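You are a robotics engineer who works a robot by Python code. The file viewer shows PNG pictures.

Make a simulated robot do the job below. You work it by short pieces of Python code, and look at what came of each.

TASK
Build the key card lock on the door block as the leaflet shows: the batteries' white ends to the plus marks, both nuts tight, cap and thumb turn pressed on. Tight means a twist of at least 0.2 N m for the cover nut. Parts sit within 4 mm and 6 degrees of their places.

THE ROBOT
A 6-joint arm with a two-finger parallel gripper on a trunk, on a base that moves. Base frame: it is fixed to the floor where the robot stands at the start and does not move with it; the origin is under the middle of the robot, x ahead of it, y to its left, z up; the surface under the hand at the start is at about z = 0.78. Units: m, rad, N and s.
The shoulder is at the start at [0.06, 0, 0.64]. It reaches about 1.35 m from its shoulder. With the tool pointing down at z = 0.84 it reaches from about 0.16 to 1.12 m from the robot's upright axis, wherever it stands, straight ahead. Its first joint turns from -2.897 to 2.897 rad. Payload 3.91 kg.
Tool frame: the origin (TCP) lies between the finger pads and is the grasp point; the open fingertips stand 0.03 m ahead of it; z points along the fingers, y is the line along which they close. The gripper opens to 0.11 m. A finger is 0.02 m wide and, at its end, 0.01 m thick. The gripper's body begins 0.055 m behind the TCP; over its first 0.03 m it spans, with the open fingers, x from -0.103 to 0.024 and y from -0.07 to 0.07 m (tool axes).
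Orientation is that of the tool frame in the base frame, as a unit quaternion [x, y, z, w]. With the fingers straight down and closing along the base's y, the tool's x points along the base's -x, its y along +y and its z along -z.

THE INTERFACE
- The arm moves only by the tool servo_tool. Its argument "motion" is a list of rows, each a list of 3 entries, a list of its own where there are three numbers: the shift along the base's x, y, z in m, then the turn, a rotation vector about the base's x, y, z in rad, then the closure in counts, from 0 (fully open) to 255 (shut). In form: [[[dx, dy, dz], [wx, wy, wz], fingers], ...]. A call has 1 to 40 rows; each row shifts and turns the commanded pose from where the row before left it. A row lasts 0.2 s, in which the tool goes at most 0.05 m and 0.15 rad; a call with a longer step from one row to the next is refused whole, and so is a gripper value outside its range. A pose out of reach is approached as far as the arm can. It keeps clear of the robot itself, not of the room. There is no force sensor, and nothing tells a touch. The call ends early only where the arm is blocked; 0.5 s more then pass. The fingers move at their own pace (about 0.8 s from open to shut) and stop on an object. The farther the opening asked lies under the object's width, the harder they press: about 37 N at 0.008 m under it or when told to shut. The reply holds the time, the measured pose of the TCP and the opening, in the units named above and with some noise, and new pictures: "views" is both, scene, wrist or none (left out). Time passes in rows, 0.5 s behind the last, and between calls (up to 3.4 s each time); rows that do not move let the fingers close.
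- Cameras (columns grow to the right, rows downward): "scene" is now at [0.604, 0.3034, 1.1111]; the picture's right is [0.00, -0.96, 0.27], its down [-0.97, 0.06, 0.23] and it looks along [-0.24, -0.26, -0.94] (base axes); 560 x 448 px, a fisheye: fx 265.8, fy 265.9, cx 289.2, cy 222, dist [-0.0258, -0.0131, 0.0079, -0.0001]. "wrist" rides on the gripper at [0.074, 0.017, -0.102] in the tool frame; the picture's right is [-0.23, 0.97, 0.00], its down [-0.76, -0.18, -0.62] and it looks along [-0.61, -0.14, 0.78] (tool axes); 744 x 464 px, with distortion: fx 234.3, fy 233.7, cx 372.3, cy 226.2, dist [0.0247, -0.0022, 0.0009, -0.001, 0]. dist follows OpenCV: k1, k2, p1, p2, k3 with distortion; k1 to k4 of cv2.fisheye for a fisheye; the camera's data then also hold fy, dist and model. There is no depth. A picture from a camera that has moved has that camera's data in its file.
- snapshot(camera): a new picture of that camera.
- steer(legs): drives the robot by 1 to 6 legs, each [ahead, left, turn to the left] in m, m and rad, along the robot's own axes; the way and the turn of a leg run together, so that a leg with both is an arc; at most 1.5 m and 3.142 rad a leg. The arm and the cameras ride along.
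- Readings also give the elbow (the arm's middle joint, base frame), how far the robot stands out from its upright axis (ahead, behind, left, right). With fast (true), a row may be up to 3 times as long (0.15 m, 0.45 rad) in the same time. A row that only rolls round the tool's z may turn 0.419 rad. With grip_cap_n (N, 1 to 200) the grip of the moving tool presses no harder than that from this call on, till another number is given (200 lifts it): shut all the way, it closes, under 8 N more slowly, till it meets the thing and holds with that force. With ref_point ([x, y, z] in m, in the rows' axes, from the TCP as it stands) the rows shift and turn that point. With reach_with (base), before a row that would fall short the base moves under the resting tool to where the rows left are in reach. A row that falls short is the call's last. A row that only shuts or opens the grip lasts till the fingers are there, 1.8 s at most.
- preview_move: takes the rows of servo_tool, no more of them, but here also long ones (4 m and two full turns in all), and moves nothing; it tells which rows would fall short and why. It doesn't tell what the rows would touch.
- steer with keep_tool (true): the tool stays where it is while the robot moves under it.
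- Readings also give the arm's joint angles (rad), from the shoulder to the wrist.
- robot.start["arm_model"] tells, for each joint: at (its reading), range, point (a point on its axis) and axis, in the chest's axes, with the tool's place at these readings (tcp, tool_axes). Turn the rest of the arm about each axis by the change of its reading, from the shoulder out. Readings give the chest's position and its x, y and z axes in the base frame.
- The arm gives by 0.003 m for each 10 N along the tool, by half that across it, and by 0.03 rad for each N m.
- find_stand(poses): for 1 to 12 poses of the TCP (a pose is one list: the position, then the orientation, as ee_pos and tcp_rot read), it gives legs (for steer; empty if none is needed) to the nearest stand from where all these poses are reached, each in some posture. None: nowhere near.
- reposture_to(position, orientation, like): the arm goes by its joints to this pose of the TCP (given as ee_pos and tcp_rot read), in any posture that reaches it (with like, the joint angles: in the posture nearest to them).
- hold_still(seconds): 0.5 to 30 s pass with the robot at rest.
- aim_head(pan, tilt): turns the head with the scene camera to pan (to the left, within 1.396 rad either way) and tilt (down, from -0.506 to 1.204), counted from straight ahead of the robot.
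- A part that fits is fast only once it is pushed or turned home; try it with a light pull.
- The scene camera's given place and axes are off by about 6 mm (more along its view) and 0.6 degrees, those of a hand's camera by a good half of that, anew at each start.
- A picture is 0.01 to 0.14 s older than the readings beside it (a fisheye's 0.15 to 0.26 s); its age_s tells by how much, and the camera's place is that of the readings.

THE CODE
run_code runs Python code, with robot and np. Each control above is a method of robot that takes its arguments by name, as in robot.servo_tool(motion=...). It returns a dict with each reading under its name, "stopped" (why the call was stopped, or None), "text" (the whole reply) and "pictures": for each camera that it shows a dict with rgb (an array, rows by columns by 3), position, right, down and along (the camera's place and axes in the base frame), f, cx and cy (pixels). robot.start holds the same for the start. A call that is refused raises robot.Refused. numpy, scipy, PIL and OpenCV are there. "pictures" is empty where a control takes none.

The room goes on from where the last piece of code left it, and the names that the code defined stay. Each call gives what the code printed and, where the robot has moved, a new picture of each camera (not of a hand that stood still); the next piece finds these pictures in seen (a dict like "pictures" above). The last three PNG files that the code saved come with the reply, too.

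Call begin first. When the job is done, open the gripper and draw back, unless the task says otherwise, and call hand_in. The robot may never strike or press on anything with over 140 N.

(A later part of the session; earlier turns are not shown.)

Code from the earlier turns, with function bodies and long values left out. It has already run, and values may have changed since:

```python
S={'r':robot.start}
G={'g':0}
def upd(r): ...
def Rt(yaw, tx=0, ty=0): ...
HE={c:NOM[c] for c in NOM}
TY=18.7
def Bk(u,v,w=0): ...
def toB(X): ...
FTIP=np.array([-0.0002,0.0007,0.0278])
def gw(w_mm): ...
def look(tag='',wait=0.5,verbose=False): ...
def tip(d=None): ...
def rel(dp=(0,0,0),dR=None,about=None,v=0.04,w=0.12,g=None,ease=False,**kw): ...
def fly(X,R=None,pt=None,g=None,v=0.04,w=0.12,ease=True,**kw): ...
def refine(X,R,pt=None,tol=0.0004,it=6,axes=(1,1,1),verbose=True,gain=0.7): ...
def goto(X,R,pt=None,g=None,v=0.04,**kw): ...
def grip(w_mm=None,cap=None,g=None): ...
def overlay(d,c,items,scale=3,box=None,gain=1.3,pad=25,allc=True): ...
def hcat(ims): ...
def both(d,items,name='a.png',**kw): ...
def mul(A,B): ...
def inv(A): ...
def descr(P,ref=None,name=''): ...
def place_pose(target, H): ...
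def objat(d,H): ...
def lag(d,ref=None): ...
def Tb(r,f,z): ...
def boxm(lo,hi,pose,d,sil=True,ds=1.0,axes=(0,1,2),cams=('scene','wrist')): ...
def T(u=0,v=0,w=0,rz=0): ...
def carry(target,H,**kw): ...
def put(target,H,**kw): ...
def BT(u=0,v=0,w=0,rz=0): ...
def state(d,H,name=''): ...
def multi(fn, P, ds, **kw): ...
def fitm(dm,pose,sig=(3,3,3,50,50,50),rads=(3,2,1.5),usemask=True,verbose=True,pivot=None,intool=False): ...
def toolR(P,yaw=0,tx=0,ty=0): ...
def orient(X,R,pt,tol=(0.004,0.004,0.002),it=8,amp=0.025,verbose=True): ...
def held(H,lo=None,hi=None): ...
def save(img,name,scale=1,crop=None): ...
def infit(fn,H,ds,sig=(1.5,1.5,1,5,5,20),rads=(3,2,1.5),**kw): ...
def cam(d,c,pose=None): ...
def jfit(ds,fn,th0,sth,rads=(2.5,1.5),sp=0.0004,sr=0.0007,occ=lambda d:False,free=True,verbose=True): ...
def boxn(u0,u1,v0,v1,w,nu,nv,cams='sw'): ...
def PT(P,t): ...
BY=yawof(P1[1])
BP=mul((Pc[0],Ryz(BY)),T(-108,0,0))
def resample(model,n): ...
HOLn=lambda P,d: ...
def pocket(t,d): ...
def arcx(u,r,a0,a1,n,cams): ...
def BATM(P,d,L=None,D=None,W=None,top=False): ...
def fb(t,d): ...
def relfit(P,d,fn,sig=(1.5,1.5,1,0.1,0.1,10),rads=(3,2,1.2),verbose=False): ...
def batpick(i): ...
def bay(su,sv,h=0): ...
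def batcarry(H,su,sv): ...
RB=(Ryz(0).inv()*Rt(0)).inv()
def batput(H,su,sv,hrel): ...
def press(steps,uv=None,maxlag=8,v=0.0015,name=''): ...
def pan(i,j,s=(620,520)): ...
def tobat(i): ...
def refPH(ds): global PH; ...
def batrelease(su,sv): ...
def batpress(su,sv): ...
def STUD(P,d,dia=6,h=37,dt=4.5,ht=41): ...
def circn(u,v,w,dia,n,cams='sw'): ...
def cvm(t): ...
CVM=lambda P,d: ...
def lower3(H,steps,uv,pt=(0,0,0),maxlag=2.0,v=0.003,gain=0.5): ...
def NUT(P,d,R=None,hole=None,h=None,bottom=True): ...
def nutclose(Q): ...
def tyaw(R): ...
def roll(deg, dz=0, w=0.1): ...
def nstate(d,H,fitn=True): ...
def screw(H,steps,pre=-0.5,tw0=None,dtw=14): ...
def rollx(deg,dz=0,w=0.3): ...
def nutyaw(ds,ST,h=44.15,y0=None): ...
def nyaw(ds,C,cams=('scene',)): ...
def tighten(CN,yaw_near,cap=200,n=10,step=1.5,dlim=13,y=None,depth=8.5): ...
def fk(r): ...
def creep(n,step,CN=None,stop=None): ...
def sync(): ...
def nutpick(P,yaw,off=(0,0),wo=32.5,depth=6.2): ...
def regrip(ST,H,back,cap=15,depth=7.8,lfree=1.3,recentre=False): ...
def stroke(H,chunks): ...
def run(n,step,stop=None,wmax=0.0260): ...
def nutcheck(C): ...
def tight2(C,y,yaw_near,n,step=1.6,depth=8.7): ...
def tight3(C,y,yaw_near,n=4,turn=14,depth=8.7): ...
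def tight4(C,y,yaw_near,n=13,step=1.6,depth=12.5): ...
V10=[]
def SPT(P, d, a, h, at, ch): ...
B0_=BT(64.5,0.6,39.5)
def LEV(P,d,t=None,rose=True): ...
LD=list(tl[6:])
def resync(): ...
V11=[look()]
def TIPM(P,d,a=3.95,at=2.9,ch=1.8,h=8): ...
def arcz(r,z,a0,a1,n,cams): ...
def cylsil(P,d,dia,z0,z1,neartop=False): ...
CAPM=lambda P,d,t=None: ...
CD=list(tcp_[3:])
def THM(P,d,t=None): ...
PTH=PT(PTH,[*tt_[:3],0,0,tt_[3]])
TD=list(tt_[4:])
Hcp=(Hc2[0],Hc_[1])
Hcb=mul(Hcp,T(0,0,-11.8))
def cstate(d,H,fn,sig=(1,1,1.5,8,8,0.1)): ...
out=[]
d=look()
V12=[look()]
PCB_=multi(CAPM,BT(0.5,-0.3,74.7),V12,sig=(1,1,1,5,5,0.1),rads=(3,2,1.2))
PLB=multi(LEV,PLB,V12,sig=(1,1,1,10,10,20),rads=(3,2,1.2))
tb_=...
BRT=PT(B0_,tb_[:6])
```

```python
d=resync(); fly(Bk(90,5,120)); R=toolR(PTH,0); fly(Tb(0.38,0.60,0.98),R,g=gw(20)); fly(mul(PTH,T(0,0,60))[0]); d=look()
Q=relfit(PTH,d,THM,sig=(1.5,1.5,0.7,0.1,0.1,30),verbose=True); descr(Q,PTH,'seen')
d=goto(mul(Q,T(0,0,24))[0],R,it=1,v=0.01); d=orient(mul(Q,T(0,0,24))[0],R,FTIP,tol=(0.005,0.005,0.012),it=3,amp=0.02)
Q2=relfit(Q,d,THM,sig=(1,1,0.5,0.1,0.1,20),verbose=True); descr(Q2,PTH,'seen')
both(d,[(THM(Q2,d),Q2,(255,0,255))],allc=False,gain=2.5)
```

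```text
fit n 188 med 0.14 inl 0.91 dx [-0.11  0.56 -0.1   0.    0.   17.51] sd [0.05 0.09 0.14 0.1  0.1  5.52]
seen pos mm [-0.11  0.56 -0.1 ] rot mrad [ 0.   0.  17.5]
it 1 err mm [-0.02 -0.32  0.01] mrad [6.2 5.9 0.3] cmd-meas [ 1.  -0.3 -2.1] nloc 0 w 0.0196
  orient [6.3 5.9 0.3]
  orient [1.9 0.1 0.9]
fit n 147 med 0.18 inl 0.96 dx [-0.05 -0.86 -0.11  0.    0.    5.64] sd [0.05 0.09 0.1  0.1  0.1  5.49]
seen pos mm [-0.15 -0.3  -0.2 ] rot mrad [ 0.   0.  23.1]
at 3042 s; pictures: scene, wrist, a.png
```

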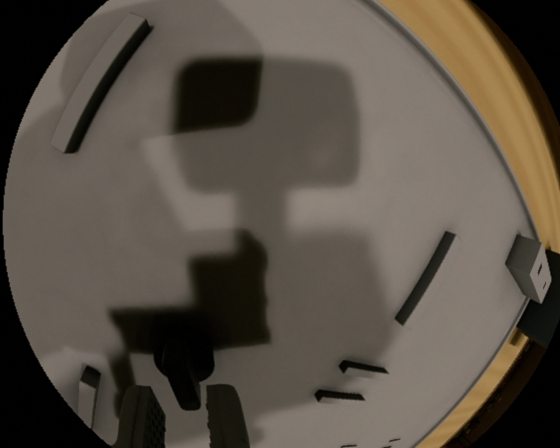

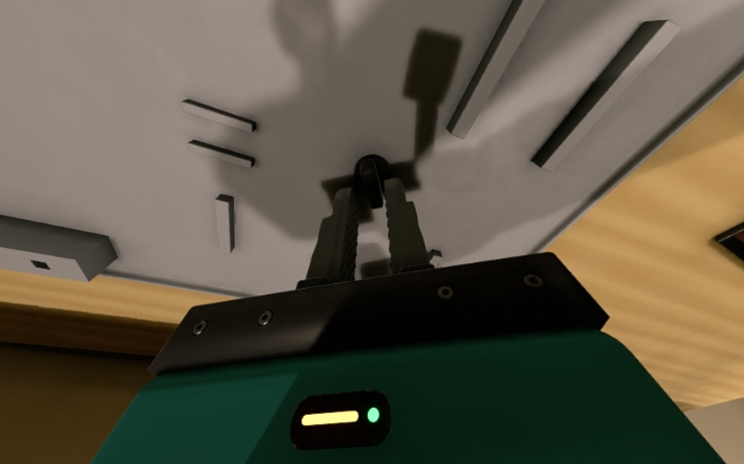

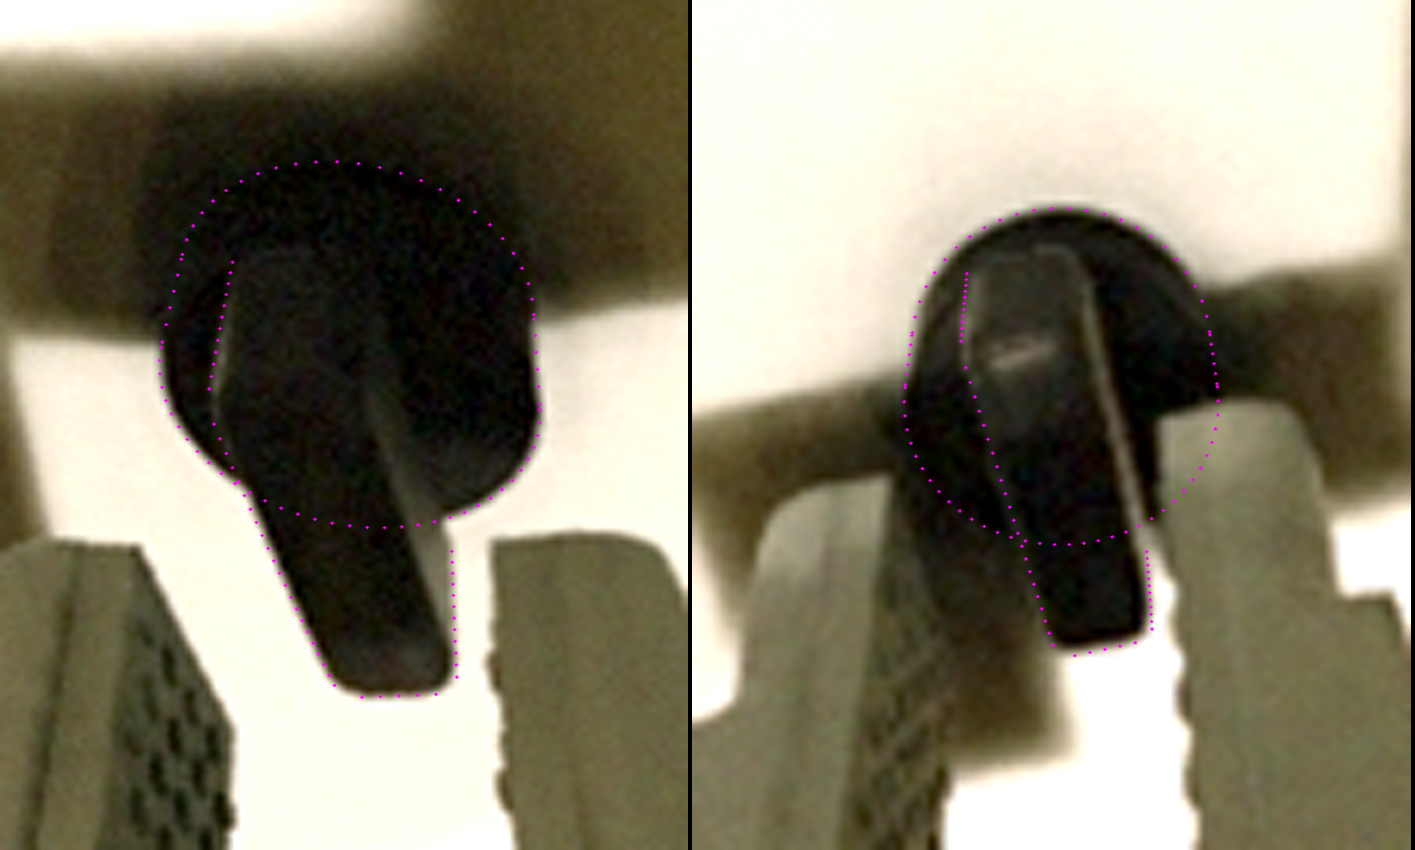

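```python
Q=mul(Q2,T(0,0,0,-0.6)); R=toolR(Q,0); d=goto(mul(Q,T(0,0,2.5))[0],R,it=3,v=0.005,tol=0.0005); Q=relfit(Q,d,THM,sig=(0.7,0.7,0.3,0.1,0.1,15)); print((mul(inv(Q),(tip(d),Q[1]))[0]*1000).round(2))
w=grip(g=255,cap=200); d=look(); Ht=mul(inv(d['pose']),Q); Ht=(np.array([Ht[0][0],FTIP[1],Ht[0][2]]),RB); print(w,(Ht[0]-FTIP)*1000)
rel([0,0,0.05],v=0.01); dA=look(); fly(Tb(0.36,0.60,0.985),Rt(TY)); dB=look(); fly(Tb(0.15,0.60,0.99),Rt(BY)); dC=look()
Ht2=infit(THM,Ht,[dA,dB,dC],sig=(0.5,1,1,10,3,5),rads=(3,2,1.2)); print((Ht2[0]-FTIP)*1000)
save(hcat([overlay(x,c,[(THM(objat(x,Ht2),x),objat(x,Ht2),(255,0,255))],scale=4.5,allc=False,gain=2,pad=14) for x in (dA,dC) for c in HE]),'a.png')
```

```text
it 3 err mm [-0.06  0.34 -0.  ] mrad [ 1.8  1.3 -3. ] cmd-meas [ 1.5 -1.  -1.4] nloc 0 w 0.0196
[ 0.61 -0.57  2.44]
0.0087 [-0.4513  0.      2.147 ]
fit n 169 med 0.21 inl 0.93 dx [ 0.08  0.31  0.18 -6.19 -0.18  1.2 ] sd [0.05 0.07 0.09 8.94 2.89 4.48]
in-hand change pos mm [0.08 0.31 0.18] rot mrad [-6.2 -0.2  1.2]
[-0.7639 -0.0777  1.9648]
at 3059 s; pictures: scene, wrist, a.png
```

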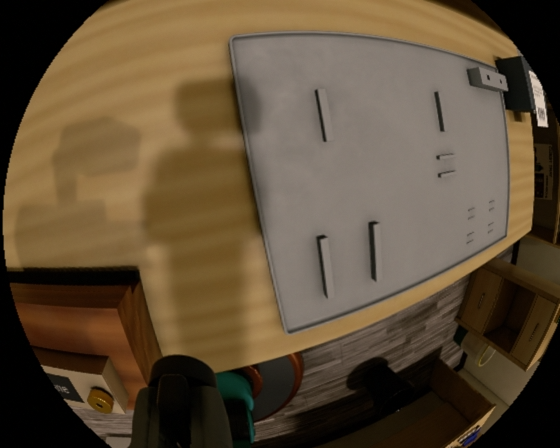

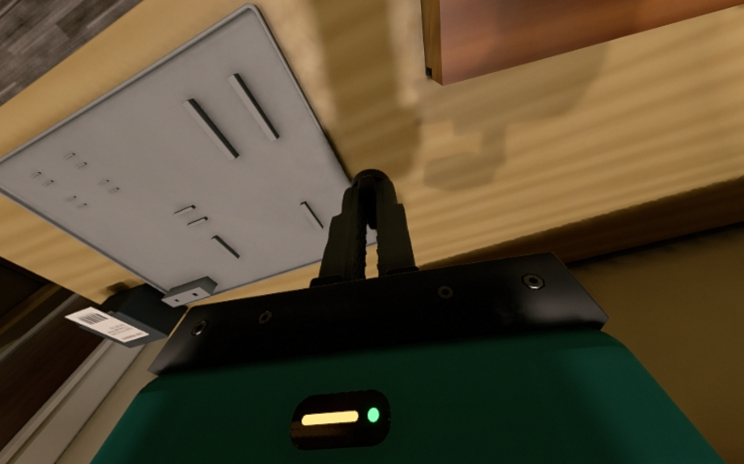

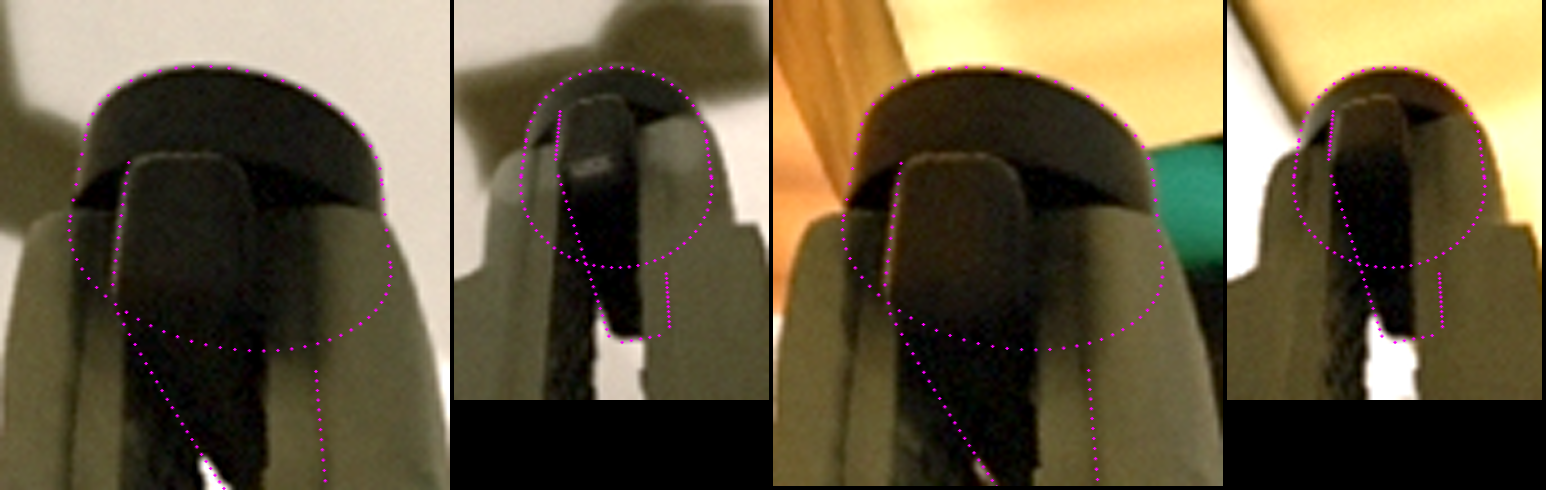

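```python
Ht=Ht2; Htb=mul(Ht,T(0,0,-11.5)); held(Ht,(-14.5,-16,-12),(14.5,16,17))
V13=[]
for u,v,w,yy in ((90,-20,110,0),(45,-80,70,0),(65,-45,60,0),(65,40,70,0)):
    fly(Bk(u,v,w),Rt(BY+yy),pt=Htb[0]); V13.append(look())
def TB(t,d): return [(resample(boxm((-t[4],-t[4],-9),(t[4],t[4],-1.5),B0_,d,axes=(2,)),8)+boxn(-t[5],t[5],-t[5],t[5],0,8,8),PT(B0_,[t[0],t[1],t[2],0,0,t[3]]))]
for nm,vs in (('new',V13[1:]),('old',V10),('mid',V12[1:]+V11[3:])):
    t_=jfit(vs,TB,[0.7,-0.1,1.2,0,2.95,2.0],[1,1,.3,40,.1,.2],free=False,rads=(2.5,1.5,1),occ=lambda d:d['r']['t']>3060,verbose=False); print(nm,(t_[:3]+[64.5,0.6,39.5]).round(2),t_[3:].round(2))
    if nm=='new': tn_=t_
save(hcat([overlay(x,c,[(TB(tn_,x)[0][0],TB(tn_,x)[0][1],(255,0,255))],scale=10,allc=False,pad=10,gain=2) for x,c in((V13[1],'scene'),(V13[2],'scene'),(V13[3],'wrist'))]),'a.png')
```

```text
new [65.26  0.61 40.48] [1.26 2.97 1.91]
old [65.02  0.66 40.65] [12.48  2.96  1.89]
mid [65.44  0.3  40.86] [3.05 2.92 2.29]
at 3070 s; pictures: scene, wrist, a.png
```

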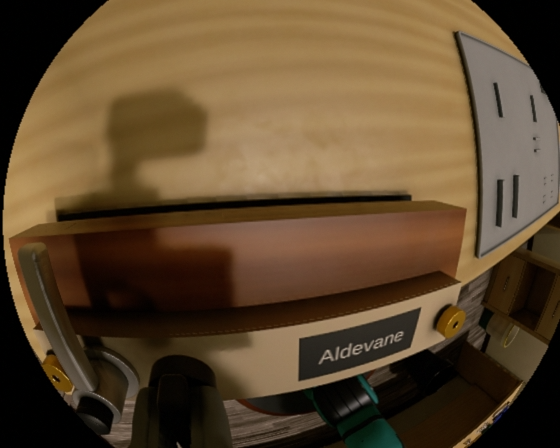

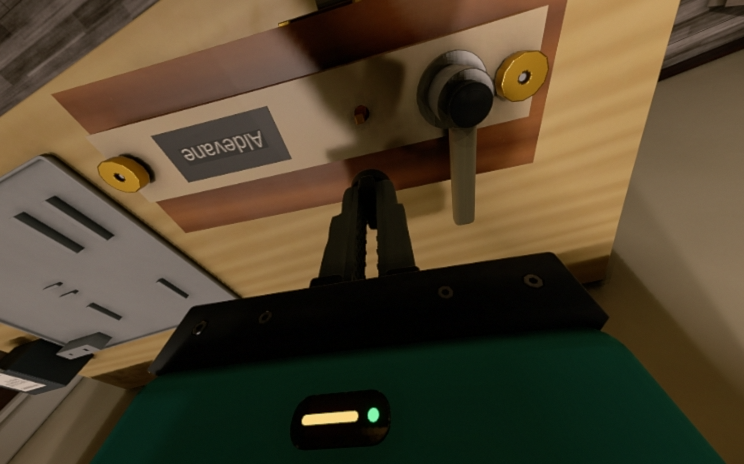

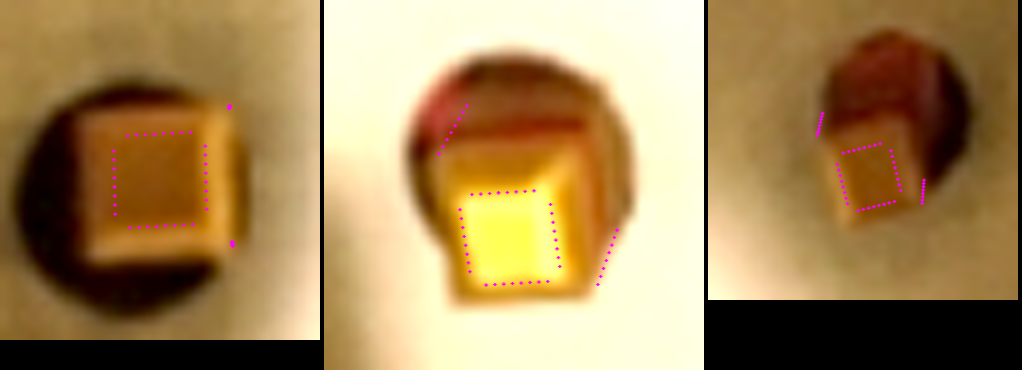

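```python
uvB=(65.2,0.6); tg=BT(*uvB,45); X,R,pt=place_pose(tg,Htb); carry(BT(*uvB,60),Htb,v=0.02); d=put(tg,Htb,it=1,v=0.008)
d=orient(X,R,pt,tol=(0.005,0.005,0.01),it=3,amp=0.02); d=refine(X,R,pt,tol=0.0003,it=6,axes=(1,1,0.3)); state(d,Htb)
d,ok=lower3(Htb,[1.5,1.5]+[1]*16,uvB,maxlag=3.0,v=0.002)
cstate(d,Ht,THM,sig=(0.5,1,1.5,10,3,5))
```

```text
it 1 err mm [-0.18  0.73  0.14] mrad [2.8 2.3 2.6] cmd-meas [ 0.2 -0.6 -0.5] nloc -1 w 0.0087
  orient [2.8 2.3 2.6]
it 3 err mm [0.15 0.16 0.25] mrad [2.8 2.4 2.5] cmd-meas [ 0.6 -0.3 -0.7] nloc -1 w 0.0087
 obj [65.07  0.78 45.25] rot [-2.   3.1  2.5] lag [ 0.5  0.6 -0.7] [ 2.  -3.1 -2.5] w 0.0087
 obj [66.82  0.97 44.2 ] rot [-2.2  3.   2.4] lag [-1.2  0.3 -1.1] [ 2.2 -3.  -2.4] w 0.0087
 obj [65.07  1.04 42.84] rot [-2.1  2.9  2.5] lag [ 0.1  0.  -1.3] [ 2.1 -2.9 -2.5] w 0.0087
 obj [65.34  1.1  41.51] rot [-2.4  3.   2.6] lag [-0.1 -0.3 -1. ] [ 2.4 -3.  -2.6] w 0.0087
 obj [64.58  1.16 40.16] rot [-2.1  3.   2.6] lag [ 0.5 -0.6 -0.6] [ 2.1 -3.  -2.6] w 0.0087
 obj [65.85  0.24 38.81] rot [-2.1  2.9  2.4] lag [-0.4  0.1 -0.3] [ 2.1 -2.9 -2.4] w 0.0087
 obj [65.1   0.31 38.47] rot [-2.1  2.8  2.4] lag [ 0.   0.2 -0.9] [ 2.1 -2.8 -2.4] w 0.0087
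 obj [64.63  0.39 36.89] rot [-2.3  2.9  2.5] lag [ 0.5  0.2 -0.3] [ 2.3 -2.9 -2.5] w 0.0087
 obj [65.91  0.45 36.56] rot [-2.1  2.9  2.5] lag [-0.5  0.3 -1. ] [ 2.1 -2.9 -2.5] w 0.0087
 obj [66.17  0.51 35.21] rot [-2.2  2.9  2.5] lag [-1.1  0.3 -0.7] [ 2.2 -2.9 -2.5] w 0.0087
 obj [66.17  0.52 35.22] rot [-2.2  2.9  2.5] lag [-1.6  0.3 -1.7] [ 2.2 -2.9 -2.5] w 0.0087
 obj [65.44  0.57 33.87] rot [-2.3  2.9  2.4] lag [-1.3  0.3 -1.3] [ 2.3 -2.9 -2.4] w 0.0087
 obj [65.44  0.58 33.88] rot [-2.3  2.8  2.5] lag [-1.4  0.3 -2.3] [ 2.3 -2.8 -2.5] w 0.0087
 obj [65.73 -0.38 32.52] rot [-2.6  2.9  2.4] lag [-1.8  1.3 -2. ] [ 2.6 -2.9 -2.4] w 0.0087
 obj [65.01  0.66 31.17] rot [-2.   3.   2.6] lag [-1.4  0.8 -1.6] [ 2.  -3.  -2.6] w 0.0087
 obj [64.29  0.71 29.81] rot [-1.8  3.1  2.6] lag [-0.6  0.7 -1.3] [ 1.8 -3.1 -2.6] w 0.0087
 obj [64.95  0.81 29.53] rot [-0.9  0.9  2.6] lag [-0.8  0.5 -2. ] [ 0.9 -0.9 -2.6] w 0.0087
 obj [65.15  0.84 29.5 ] rot [-1.2  3.3  2.6] lag [-0.9  0.4 -2.9] [ 1.2 -3.3 -2.6] w 0.0087
 obj [64.89  0.86 29.43] rot [-0.9  1.8  2.6] lag [-0.6  0.3 -3.9] [ 0.9 -1.8 -2.6] w 0.0087
part [64.88  0.95 40.64] hand-based 40.93 slip [-0.03  0.08 -0.29] lag [-0.6  0.3 -3.9]
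at 3096 s; pictures: scene, wrist
```

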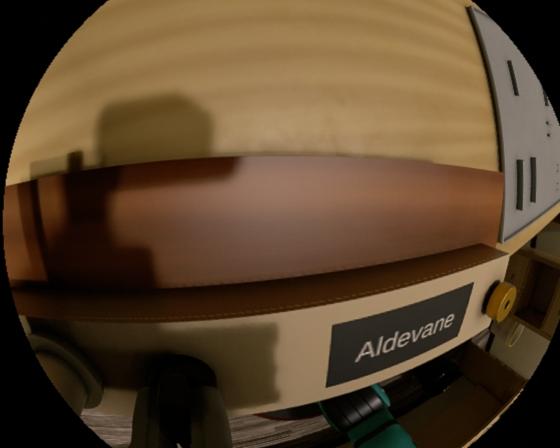

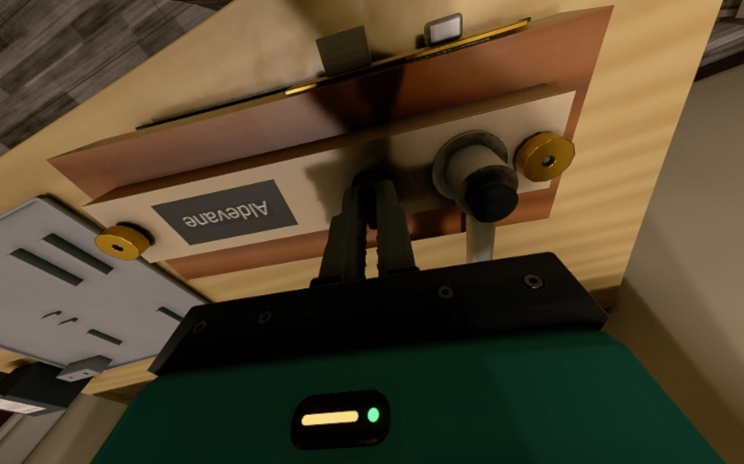

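```python
def tst(d): 
    l=lag(d); q=toB(objat(d,Htb)[0]); print(q.round(2),'lag',l[0].round(1)); return q[2],l[0][2]
for s in (1.3,1.3,1.3,1.3):
    rel([0,0,-s/1000],v=0.002); d=look(); tst(d)
upd(robot.hold_still(seconds=1)); cstate(d,Ht,THM,sig=(0.5,1,1.5,10,3,5))
for s in (3,3,1.5,1,1,1):
    rel([0,0,s/1000],v=0.002); d=look(); z,l=tst(d)
    if z>31 or l>1: break
for s in (1.5,1.5,1.5,1.5,1.5):
    rel([0,0,-s/1000],v=0.002); d=look(); z,l=tst(d)
cstate(d,Ht,THM,sig=(0.5,1,1.5,10,3,5))
```

```text
[65.19  0.88 29.38] lag [-0.9  0.3 -5.1]
[64.94  0.88 29.36] lag [-0.6  0.3 -6.4]
[64.78  0.86 29.32] lag [-0.5  0.3 -7.7]
[64.68  0.86 29.29] lag [-0.4  0.3 -8.9]
part [64.67  0.92 40.47] hand-based 40.79 slip [-0.04  0.07 -0.31] lag [-0.4  0.3 -8.9]
[64.64  0.9  29.34] lag [-0.3  0.2 -6. ]
[64.51  0.46 29.45] lag [-0.2  0.7 -3.1]
[64.53  0.65 29.51] lag [-0.2  0.5 -1.6]
[63.94  0.75 29.52] lag [ 0.4  0.4 -0.7]
[64.2   0.8  31.17] lag [ 0.1  0.3 -1.3]
[63.98  0.88 29.53] lag [ 0.4  0.2 -1.2]
[63.98  0.87 29.53] lag [ 0.4  0.2 -2.7]
[63.85  0.87 29.45] lag [ 0.5  0.2 -4.1]
[64.17  0.9  29.37] lag [ 0.1  0.2 -5.5]
[64.43  0.89 29.3 ] lag [-0.1  0.2 -6.9]
part [64.47  0.96 40.5 ] hand-based 40.80 slip [-0.03  0.07 -0.31] lag [-0.1  0.2 -6.9]
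at 3111 s; pictures: scene, wrist
```

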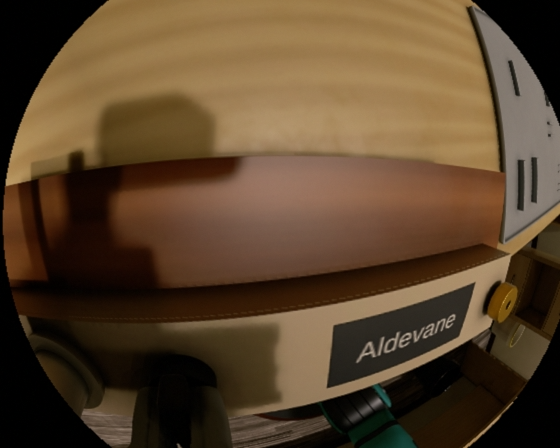

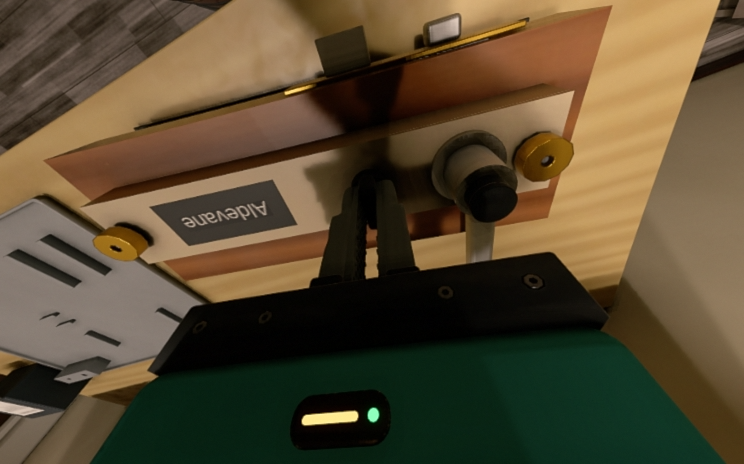

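```python
import inspect
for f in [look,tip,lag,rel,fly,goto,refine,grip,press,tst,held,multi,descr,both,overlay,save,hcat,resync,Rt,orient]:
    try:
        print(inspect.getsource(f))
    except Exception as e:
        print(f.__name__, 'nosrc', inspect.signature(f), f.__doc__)
```

```text
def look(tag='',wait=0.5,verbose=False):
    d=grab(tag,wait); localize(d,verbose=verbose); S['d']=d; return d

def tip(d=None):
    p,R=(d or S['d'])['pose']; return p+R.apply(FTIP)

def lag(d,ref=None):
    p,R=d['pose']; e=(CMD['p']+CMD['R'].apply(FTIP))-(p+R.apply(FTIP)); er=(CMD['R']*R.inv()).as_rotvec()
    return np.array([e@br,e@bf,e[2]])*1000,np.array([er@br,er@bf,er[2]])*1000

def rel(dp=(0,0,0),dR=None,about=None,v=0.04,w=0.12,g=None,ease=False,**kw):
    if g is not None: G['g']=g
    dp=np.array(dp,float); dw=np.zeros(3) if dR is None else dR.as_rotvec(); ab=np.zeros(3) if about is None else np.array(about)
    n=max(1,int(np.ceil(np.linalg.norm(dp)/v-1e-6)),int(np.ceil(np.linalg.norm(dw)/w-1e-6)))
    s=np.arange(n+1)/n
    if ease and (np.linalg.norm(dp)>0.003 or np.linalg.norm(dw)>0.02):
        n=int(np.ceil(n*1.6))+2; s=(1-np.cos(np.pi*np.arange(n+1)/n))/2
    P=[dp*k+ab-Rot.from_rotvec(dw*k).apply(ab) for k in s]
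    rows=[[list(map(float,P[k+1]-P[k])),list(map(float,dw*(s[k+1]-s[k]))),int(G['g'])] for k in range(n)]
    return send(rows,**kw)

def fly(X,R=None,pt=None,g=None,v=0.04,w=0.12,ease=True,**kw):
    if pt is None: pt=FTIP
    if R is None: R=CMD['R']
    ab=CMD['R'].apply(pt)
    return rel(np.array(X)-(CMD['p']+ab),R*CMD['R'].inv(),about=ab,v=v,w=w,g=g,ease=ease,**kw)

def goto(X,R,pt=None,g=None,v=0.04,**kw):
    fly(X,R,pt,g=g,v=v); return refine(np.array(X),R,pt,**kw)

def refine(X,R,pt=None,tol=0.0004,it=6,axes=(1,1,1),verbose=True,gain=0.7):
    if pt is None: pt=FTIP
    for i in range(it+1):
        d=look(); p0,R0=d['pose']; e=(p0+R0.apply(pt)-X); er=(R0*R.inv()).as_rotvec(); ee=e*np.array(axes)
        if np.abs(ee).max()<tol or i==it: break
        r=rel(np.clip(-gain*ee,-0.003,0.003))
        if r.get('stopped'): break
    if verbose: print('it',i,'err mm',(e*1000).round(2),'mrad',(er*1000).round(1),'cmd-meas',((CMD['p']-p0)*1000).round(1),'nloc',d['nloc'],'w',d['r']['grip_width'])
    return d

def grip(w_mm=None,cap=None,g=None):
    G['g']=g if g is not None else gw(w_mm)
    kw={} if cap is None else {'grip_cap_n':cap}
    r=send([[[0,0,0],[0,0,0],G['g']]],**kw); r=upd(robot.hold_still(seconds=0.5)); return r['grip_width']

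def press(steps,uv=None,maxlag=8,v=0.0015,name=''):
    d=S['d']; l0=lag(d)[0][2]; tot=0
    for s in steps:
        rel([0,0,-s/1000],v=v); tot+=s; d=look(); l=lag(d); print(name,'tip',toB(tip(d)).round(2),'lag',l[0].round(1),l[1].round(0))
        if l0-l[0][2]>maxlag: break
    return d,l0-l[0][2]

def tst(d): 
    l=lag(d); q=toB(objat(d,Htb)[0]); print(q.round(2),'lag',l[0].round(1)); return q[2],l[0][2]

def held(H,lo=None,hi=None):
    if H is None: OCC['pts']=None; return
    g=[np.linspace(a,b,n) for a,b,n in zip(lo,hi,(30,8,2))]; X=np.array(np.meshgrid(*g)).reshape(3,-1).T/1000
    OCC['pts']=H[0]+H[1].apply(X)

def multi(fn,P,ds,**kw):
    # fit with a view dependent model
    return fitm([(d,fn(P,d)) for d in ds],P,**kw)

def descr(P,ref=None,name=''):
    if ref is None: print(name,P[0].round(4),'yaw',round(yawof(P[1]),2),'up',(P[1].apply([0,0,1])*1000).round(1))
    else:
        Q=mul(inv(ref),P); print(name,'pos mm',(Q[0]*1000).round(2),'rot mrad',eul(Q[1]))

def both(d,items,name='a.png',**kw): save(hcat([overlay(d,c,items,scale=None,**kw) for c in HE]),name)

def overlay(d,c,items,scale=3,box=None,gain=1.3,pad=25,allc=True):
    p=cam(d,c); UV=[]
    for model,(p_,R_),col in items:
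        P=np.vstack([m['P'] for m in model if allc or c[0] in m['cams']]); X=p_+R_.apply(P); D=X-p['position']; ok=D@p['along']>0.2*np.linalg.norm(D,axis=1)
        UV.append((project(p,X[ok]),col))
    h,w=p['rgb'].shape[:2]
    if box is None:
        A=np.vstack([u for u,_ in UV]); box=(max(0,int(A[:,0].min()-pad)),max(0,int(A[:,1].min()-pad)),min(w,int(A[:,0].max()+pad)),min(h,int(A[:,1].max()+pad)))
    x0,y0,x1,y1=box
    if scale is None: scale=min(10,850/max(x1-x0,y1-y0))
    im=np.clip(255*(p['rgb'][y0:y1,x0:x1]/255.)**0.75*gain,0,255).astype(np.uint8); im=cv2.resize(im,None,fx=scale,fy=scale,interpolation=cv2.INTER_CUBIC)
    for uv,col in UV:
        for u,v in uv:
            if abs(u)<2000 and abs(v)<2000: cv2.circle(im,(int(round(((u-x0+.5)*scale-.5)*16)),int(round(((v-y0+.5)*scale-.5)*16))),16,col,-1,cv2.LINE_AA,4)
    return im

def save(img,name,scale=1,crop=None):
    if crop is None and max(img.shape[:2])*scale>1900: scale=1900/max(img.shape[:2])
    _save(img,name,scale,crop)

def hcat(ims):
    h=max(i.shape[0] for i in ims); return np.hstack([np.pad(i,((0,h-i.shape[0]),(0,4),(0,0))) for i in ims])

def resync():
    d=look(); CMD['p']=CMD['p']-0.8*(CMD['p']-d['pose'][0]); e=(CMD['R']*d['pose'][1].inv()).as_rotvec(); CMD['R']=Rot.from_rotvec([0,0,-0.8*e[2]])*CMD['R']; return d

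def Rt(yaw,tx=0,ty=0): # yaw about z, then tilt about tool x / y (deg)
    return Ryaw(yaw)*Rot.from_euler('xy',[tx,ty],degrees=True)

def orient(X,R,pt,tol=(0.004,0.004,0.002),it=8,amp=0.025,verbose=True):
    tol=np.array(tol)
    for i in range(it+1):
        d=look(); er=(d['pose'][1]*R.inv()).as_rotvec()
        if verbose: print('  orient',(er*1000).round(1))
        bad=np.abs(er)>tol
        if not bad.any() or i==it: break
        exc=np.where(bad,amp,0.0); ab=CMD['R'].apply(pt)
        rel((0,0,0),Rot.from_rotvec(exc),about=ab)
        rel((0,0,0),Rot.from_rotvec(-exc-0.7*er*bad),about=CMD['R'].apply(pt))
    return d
at 3111 s; pictures: none, as the robot has not moved
```

```python
d=look(); tst(d); print(d['r']['grip_width'], d['pose'][0], toB(tip(d)), FTIP, G)
print(list(HE))
save(hcat([cam(d,c)['rgb'] for c in HE]),'a.png',1.4)
for nm in ['THM','CAPM','LEV']:
    M=globals()[nm]; P=np.vstack([m['P'] for m in M]); print(nm,(P.min(0)*1000).round(1),(P.max(0)*1000).round(1))
```

```text
[64.43  0.9  29.3 ] lag [-0.2  0.2 -6.9]
0.0087 [0.4571 0.3382 0.9399] [64.434   0.1285 42.7594] [0.0001 0.0002 0.0292] {'g': 255}
['scene', 'wrist']
Traceback (most recent call last):
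  File "code196", line 5, in <module>
    M=globals()[nm]; P=np.vstack([m['P'] for m in M]); print(nm,(P.min(0)*1000).round(1),(P.max(0)*1000).round(1))
                                                  ^
TypeError: 'function' object is not iterable
at 3111 s; pictures: scene, wrist, a.png
```

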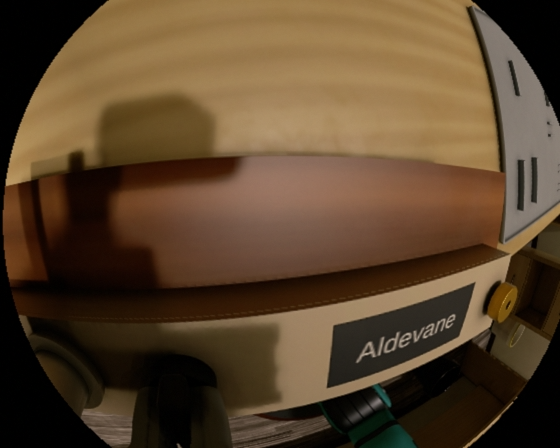

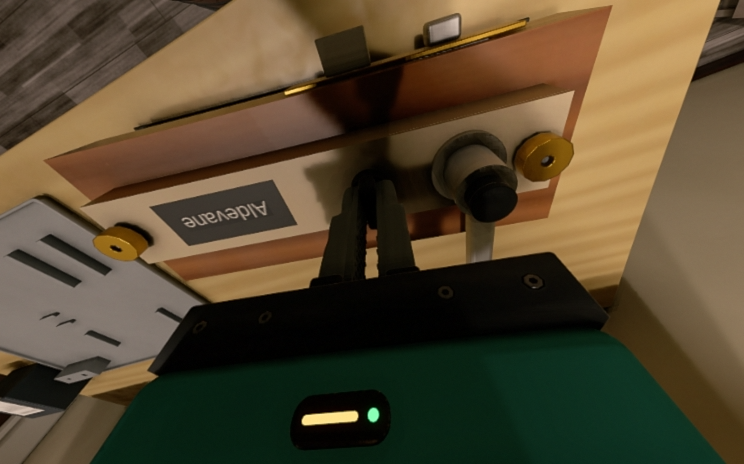

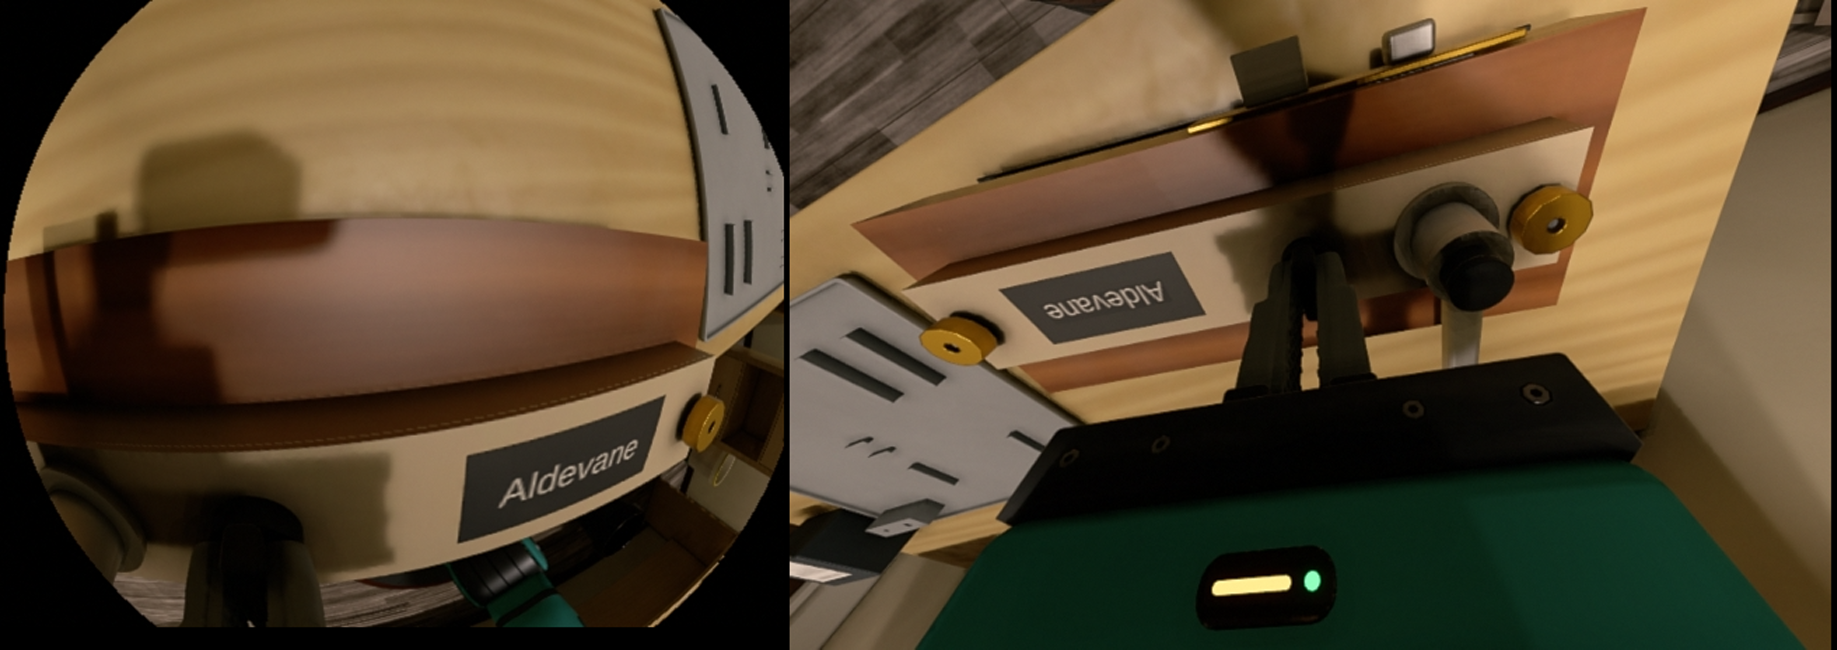

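```python
for i in range(4):
    rel([0,0,-0.0015],v=0.0015); d=look(); z,l=tst(d)
    if l<-12.5: break
robot.hold_still(seconds=1.0); d=look(); tst(d)
print('unload')
for i in range(12):
    l=lag(S['d'])[0][2]
    if l>-1.6: break
    rel([0,0,min(0.002,(-l-0.9)/1000)],v=0.0015); d=look(); tst(d)
print(d['r']['grip_width'])
```

```text
[64.71  0.39 29.28] lag [-0.5  0.8 -8.4]
[64.45  0.54 29.21] lag [-0.2  0.6 -9.9]
[64.65  0.65 29.19] lag [ -0.4   0.5 -11.3]
[64.74  0.67 29.17] lag [ -0.5   0.5 -12.8]
[64.86  0.68 29.17] lag [ -0.6   0.5 -12.8]
unload
[64.71  0.81 29.18] lag [ -0.4   0.3 -10.8]
[64.95  0.86 29.21] lag [-0.7  0.3 -8.9]
[64.7   0.42 29.28] lag [-0.4  0.8 -6.9]
[64.77  1.06 29.33] lag [-0.5  0.  -5. ]
[64.43  1.   29.4 ] lag [-0.1  0.1 -3. ]
[64.93 -0.38 29.49] lag [-0.6  1.5 -1.1]
0.0087
at 3123 s; pictures: scene, wrist
```

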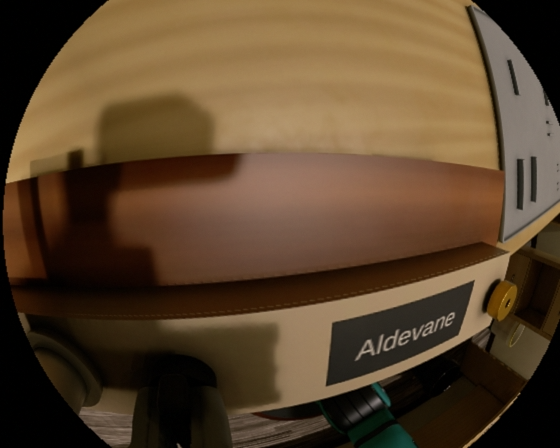

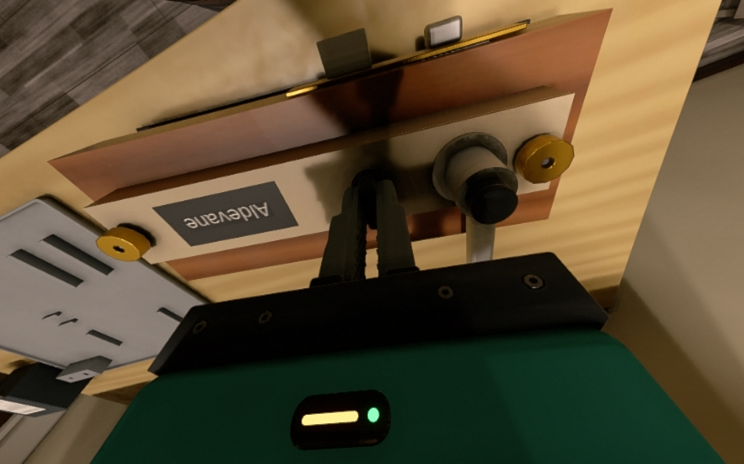

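```python
print(grip(22)); held(None); d=look(); print(toB(tip(d)),lag(d)[0])
rel([0,0,0.022],v=0.005,ease=True); d1=look(); print(toB(tip(d1)))
print(grip(60))
rel([0,0,0.022],v=0.008,ease=True); d2=look(); print(toB(tip(d2)))
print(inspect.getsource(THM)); 
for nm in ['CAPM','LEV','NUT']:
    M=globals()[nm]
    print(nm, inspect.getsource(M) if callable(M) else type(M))
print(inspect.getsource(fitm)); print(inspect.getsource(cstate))
save(hcat([cam(d2,c)['rgb'] for c in HE]),'a.png',1.4)
```

```text
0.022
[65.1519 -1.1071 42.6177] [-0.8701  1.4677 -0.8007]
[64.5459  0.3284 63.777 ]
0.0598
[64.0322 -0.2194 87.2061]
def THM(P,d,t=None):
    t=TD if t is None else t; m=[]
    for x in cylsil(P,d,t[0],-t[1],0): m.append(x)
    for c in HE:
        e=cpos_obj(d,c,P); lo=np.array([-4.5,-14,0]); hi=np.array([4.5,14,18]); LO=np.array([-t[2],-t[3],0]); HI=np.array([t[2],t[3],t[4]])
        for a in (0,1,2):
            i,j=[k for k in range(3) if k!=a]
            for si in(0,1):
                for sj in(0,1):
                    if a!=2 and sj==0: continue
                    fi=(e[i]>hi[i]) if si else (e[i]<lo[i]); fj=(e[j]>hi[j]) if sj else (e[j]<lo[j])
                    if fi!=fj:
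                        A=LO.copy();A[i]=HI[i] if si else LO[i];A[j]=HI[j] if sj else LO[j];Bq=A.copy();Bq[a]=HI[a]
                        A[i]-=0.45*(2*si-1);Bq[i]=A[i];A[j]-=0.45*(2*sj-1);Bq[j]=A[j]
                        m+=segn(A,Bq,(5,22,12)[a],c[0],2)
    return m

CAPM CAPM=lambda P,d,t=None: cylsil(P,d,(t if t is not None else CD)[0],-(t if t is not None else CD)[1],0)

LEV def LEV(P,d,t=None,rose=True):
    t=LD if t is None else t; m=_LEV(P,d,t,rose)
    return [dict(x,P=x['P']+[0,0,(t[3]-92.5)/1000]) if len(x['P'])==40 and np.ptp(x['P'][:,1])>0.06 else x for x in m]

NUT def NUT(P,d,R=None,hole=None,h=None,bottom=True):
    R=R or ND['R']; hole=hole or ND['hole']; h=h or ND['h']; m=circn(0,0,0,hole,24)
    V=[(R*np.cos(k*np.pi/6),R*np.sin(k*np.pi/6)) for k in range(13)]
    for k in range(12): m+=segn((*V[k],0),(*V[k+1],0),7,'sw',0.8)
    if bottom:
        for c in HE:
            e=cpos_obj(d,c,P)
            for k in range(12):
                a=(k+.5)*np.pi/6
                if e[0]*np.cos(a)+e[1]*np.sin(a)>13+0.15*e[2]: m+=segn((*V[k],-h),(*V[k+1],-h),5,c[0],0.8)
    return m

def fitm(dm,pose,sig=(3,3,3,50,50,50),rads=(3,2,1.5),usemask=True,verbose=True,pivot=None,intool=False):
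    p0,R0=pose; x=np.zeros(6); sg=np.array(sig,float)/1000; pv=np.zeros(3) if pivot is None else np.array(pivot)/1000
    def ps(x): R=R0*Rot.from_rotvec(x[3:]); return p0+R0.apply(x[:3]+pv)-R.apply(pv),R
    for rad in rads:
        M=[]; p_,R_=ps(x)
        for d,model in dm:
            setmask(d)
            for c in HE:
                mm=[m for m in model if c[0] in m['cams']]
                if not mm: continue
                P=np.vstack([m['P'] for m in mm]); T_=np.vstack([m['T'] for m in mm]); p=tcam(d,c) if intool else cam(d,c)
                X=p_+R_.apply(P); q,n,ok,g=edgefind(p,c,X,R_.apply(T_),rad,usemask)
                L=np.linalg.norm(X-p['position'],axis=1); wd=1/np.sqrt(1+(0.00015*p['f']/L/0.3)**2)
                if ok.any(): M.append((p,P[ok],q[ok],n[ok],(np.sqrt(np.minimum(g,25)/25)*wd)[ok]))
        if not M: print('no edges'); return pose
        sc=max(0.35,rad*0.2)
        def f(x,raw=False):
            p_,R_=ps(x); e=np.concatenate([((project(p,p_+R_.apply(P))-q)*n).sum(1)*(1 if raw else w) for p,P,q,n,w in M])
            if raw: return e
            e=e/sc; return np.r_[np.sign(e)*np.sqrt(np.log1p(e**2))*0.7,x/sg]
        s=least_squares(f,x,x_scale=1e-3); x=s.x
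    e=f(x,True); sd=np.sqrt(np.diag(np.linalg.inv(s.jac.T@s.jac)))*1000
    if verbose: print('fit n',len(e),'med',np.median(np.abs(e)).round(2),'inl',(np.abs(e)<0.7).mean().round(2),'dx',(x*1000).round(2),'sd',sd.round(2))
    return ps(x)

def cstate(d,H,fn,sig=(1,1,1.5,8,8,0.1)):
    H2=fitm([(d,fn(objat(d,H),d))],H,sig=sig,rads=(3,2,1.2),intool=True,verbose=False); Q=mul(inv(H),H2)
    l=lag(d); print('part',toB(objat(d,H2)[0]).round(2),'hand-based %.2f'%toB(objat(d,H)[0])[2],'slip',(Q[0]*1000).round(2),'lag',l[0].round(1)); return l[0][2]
at 3131 s; pictures: scene, wrist, a.png
```

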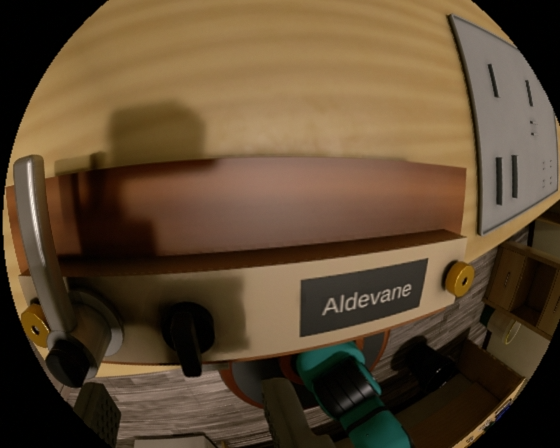

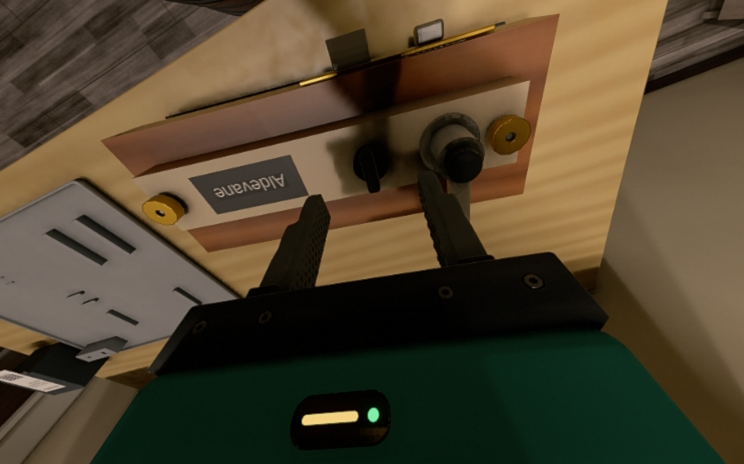

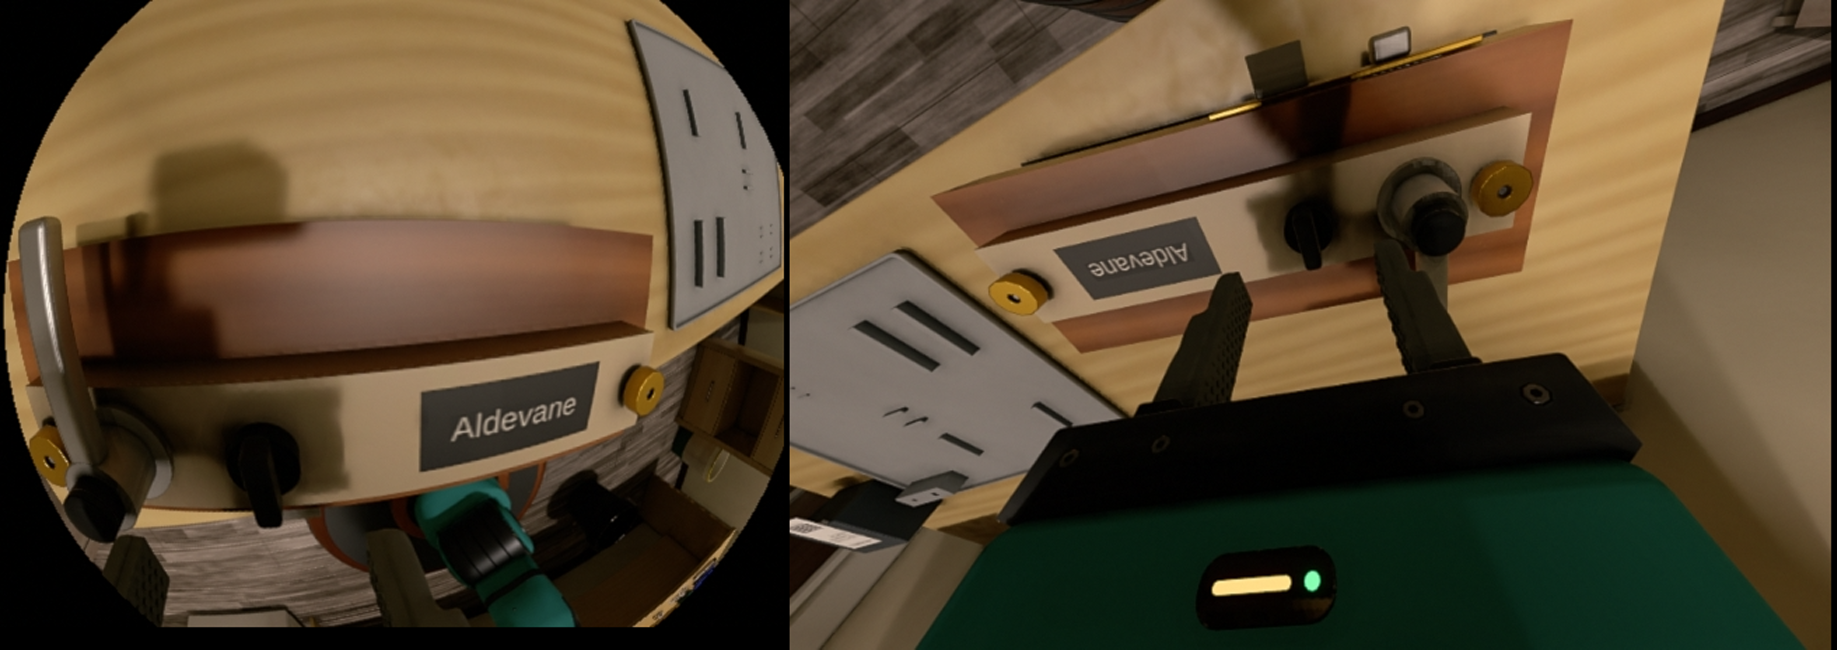

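```python
print(TD,CD,LD)
V=[d2]
rel([0,0,0.02],v=0.01,ease=True); V.append(look())
fly(Bk(40,-15,106),v=0.02); V.append(look())
fly(Bk(20,20,106),v=0.02); V.append(look())
P0=(Bk(64.5,0.7,40.6),BP[1])
PTH=multi(THM,P0,V,sig=(3,3,3,20,20,80),rads=(4,3,2,1.5)); descr(PTH,BP,'thumb')
PC2=multi(CAPM,PCB_,V,sig=(2,2,2,10,10,0.1),rads=(3,2,1.5)); descr(PC2,BP,'cap')
PL2=multi(LEV,PLB,V,sig=(2,2,2,10,10,40),rads=(3,2,1.5)); descr(PL2,BP,'lever')
d=V[-1]; both(d,[(THM(PTH,d),PTH,(0,255,0)),(CAPM(PC2,d),PC2,(255,0,0))],'a.png')
d=V[-2]; both(d,[(THM(PTH,d),PTH,(0,255,0)),(CAPM(PC2,d),PC2,(255,0,0))],'b.png')
```

```text
[np.float64(27.731852579641163), np.float64(11.179589272469634), np.float64(4.691140816875306), np.float64(15.410320759271475), np.float64(16.885396654804005)] [np.float64(21.592786774700436), np.float64(11.632177931492722)] [np.float64(31.617829472005855), np.float64(9.588685144272826), np.float64(7.877889635541776), np.float64(91.30186120153631), np.float64(45.27477624878172), np.float64(29.219047230686638), np.float64(10.269389476485859)]
fit n 856 med 0.21 inl 0.88 dx [ 0.01 -1.1   0.43 -6.34  5.21  9.58] sd [0.02 0.04 0.07 5.96 2.41 3.17]
thumb pos mm [64.51 -0.4  41.03] rot mrad [-6.3  5.2  9.6]
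fit n 463 med 0.2 inl 0.85 dx [ 0.08 -0.02 -0.08 -4.23  4.3  -0.  ] sd [0.06 0.06 0.06 7.82 7.1  0.1 ]
cap pos mm [ 1.53  0.16 74.99] rot mrad [-4.3  6.3  0. ]
fit n 1196 med 0.21 inl 0.86 dx [ 0.1  -0.04  0.05 -4.61  1.42  2.72] sd [0.04 0.04 0.06 1.59 2.36 0.89]
lever pos mm [ 0.9  -0.01 62.76] rot mrad [-6.1  1.8 21.1]
at 3137 s; pictures: scene, wrist, a.png, b.png
```

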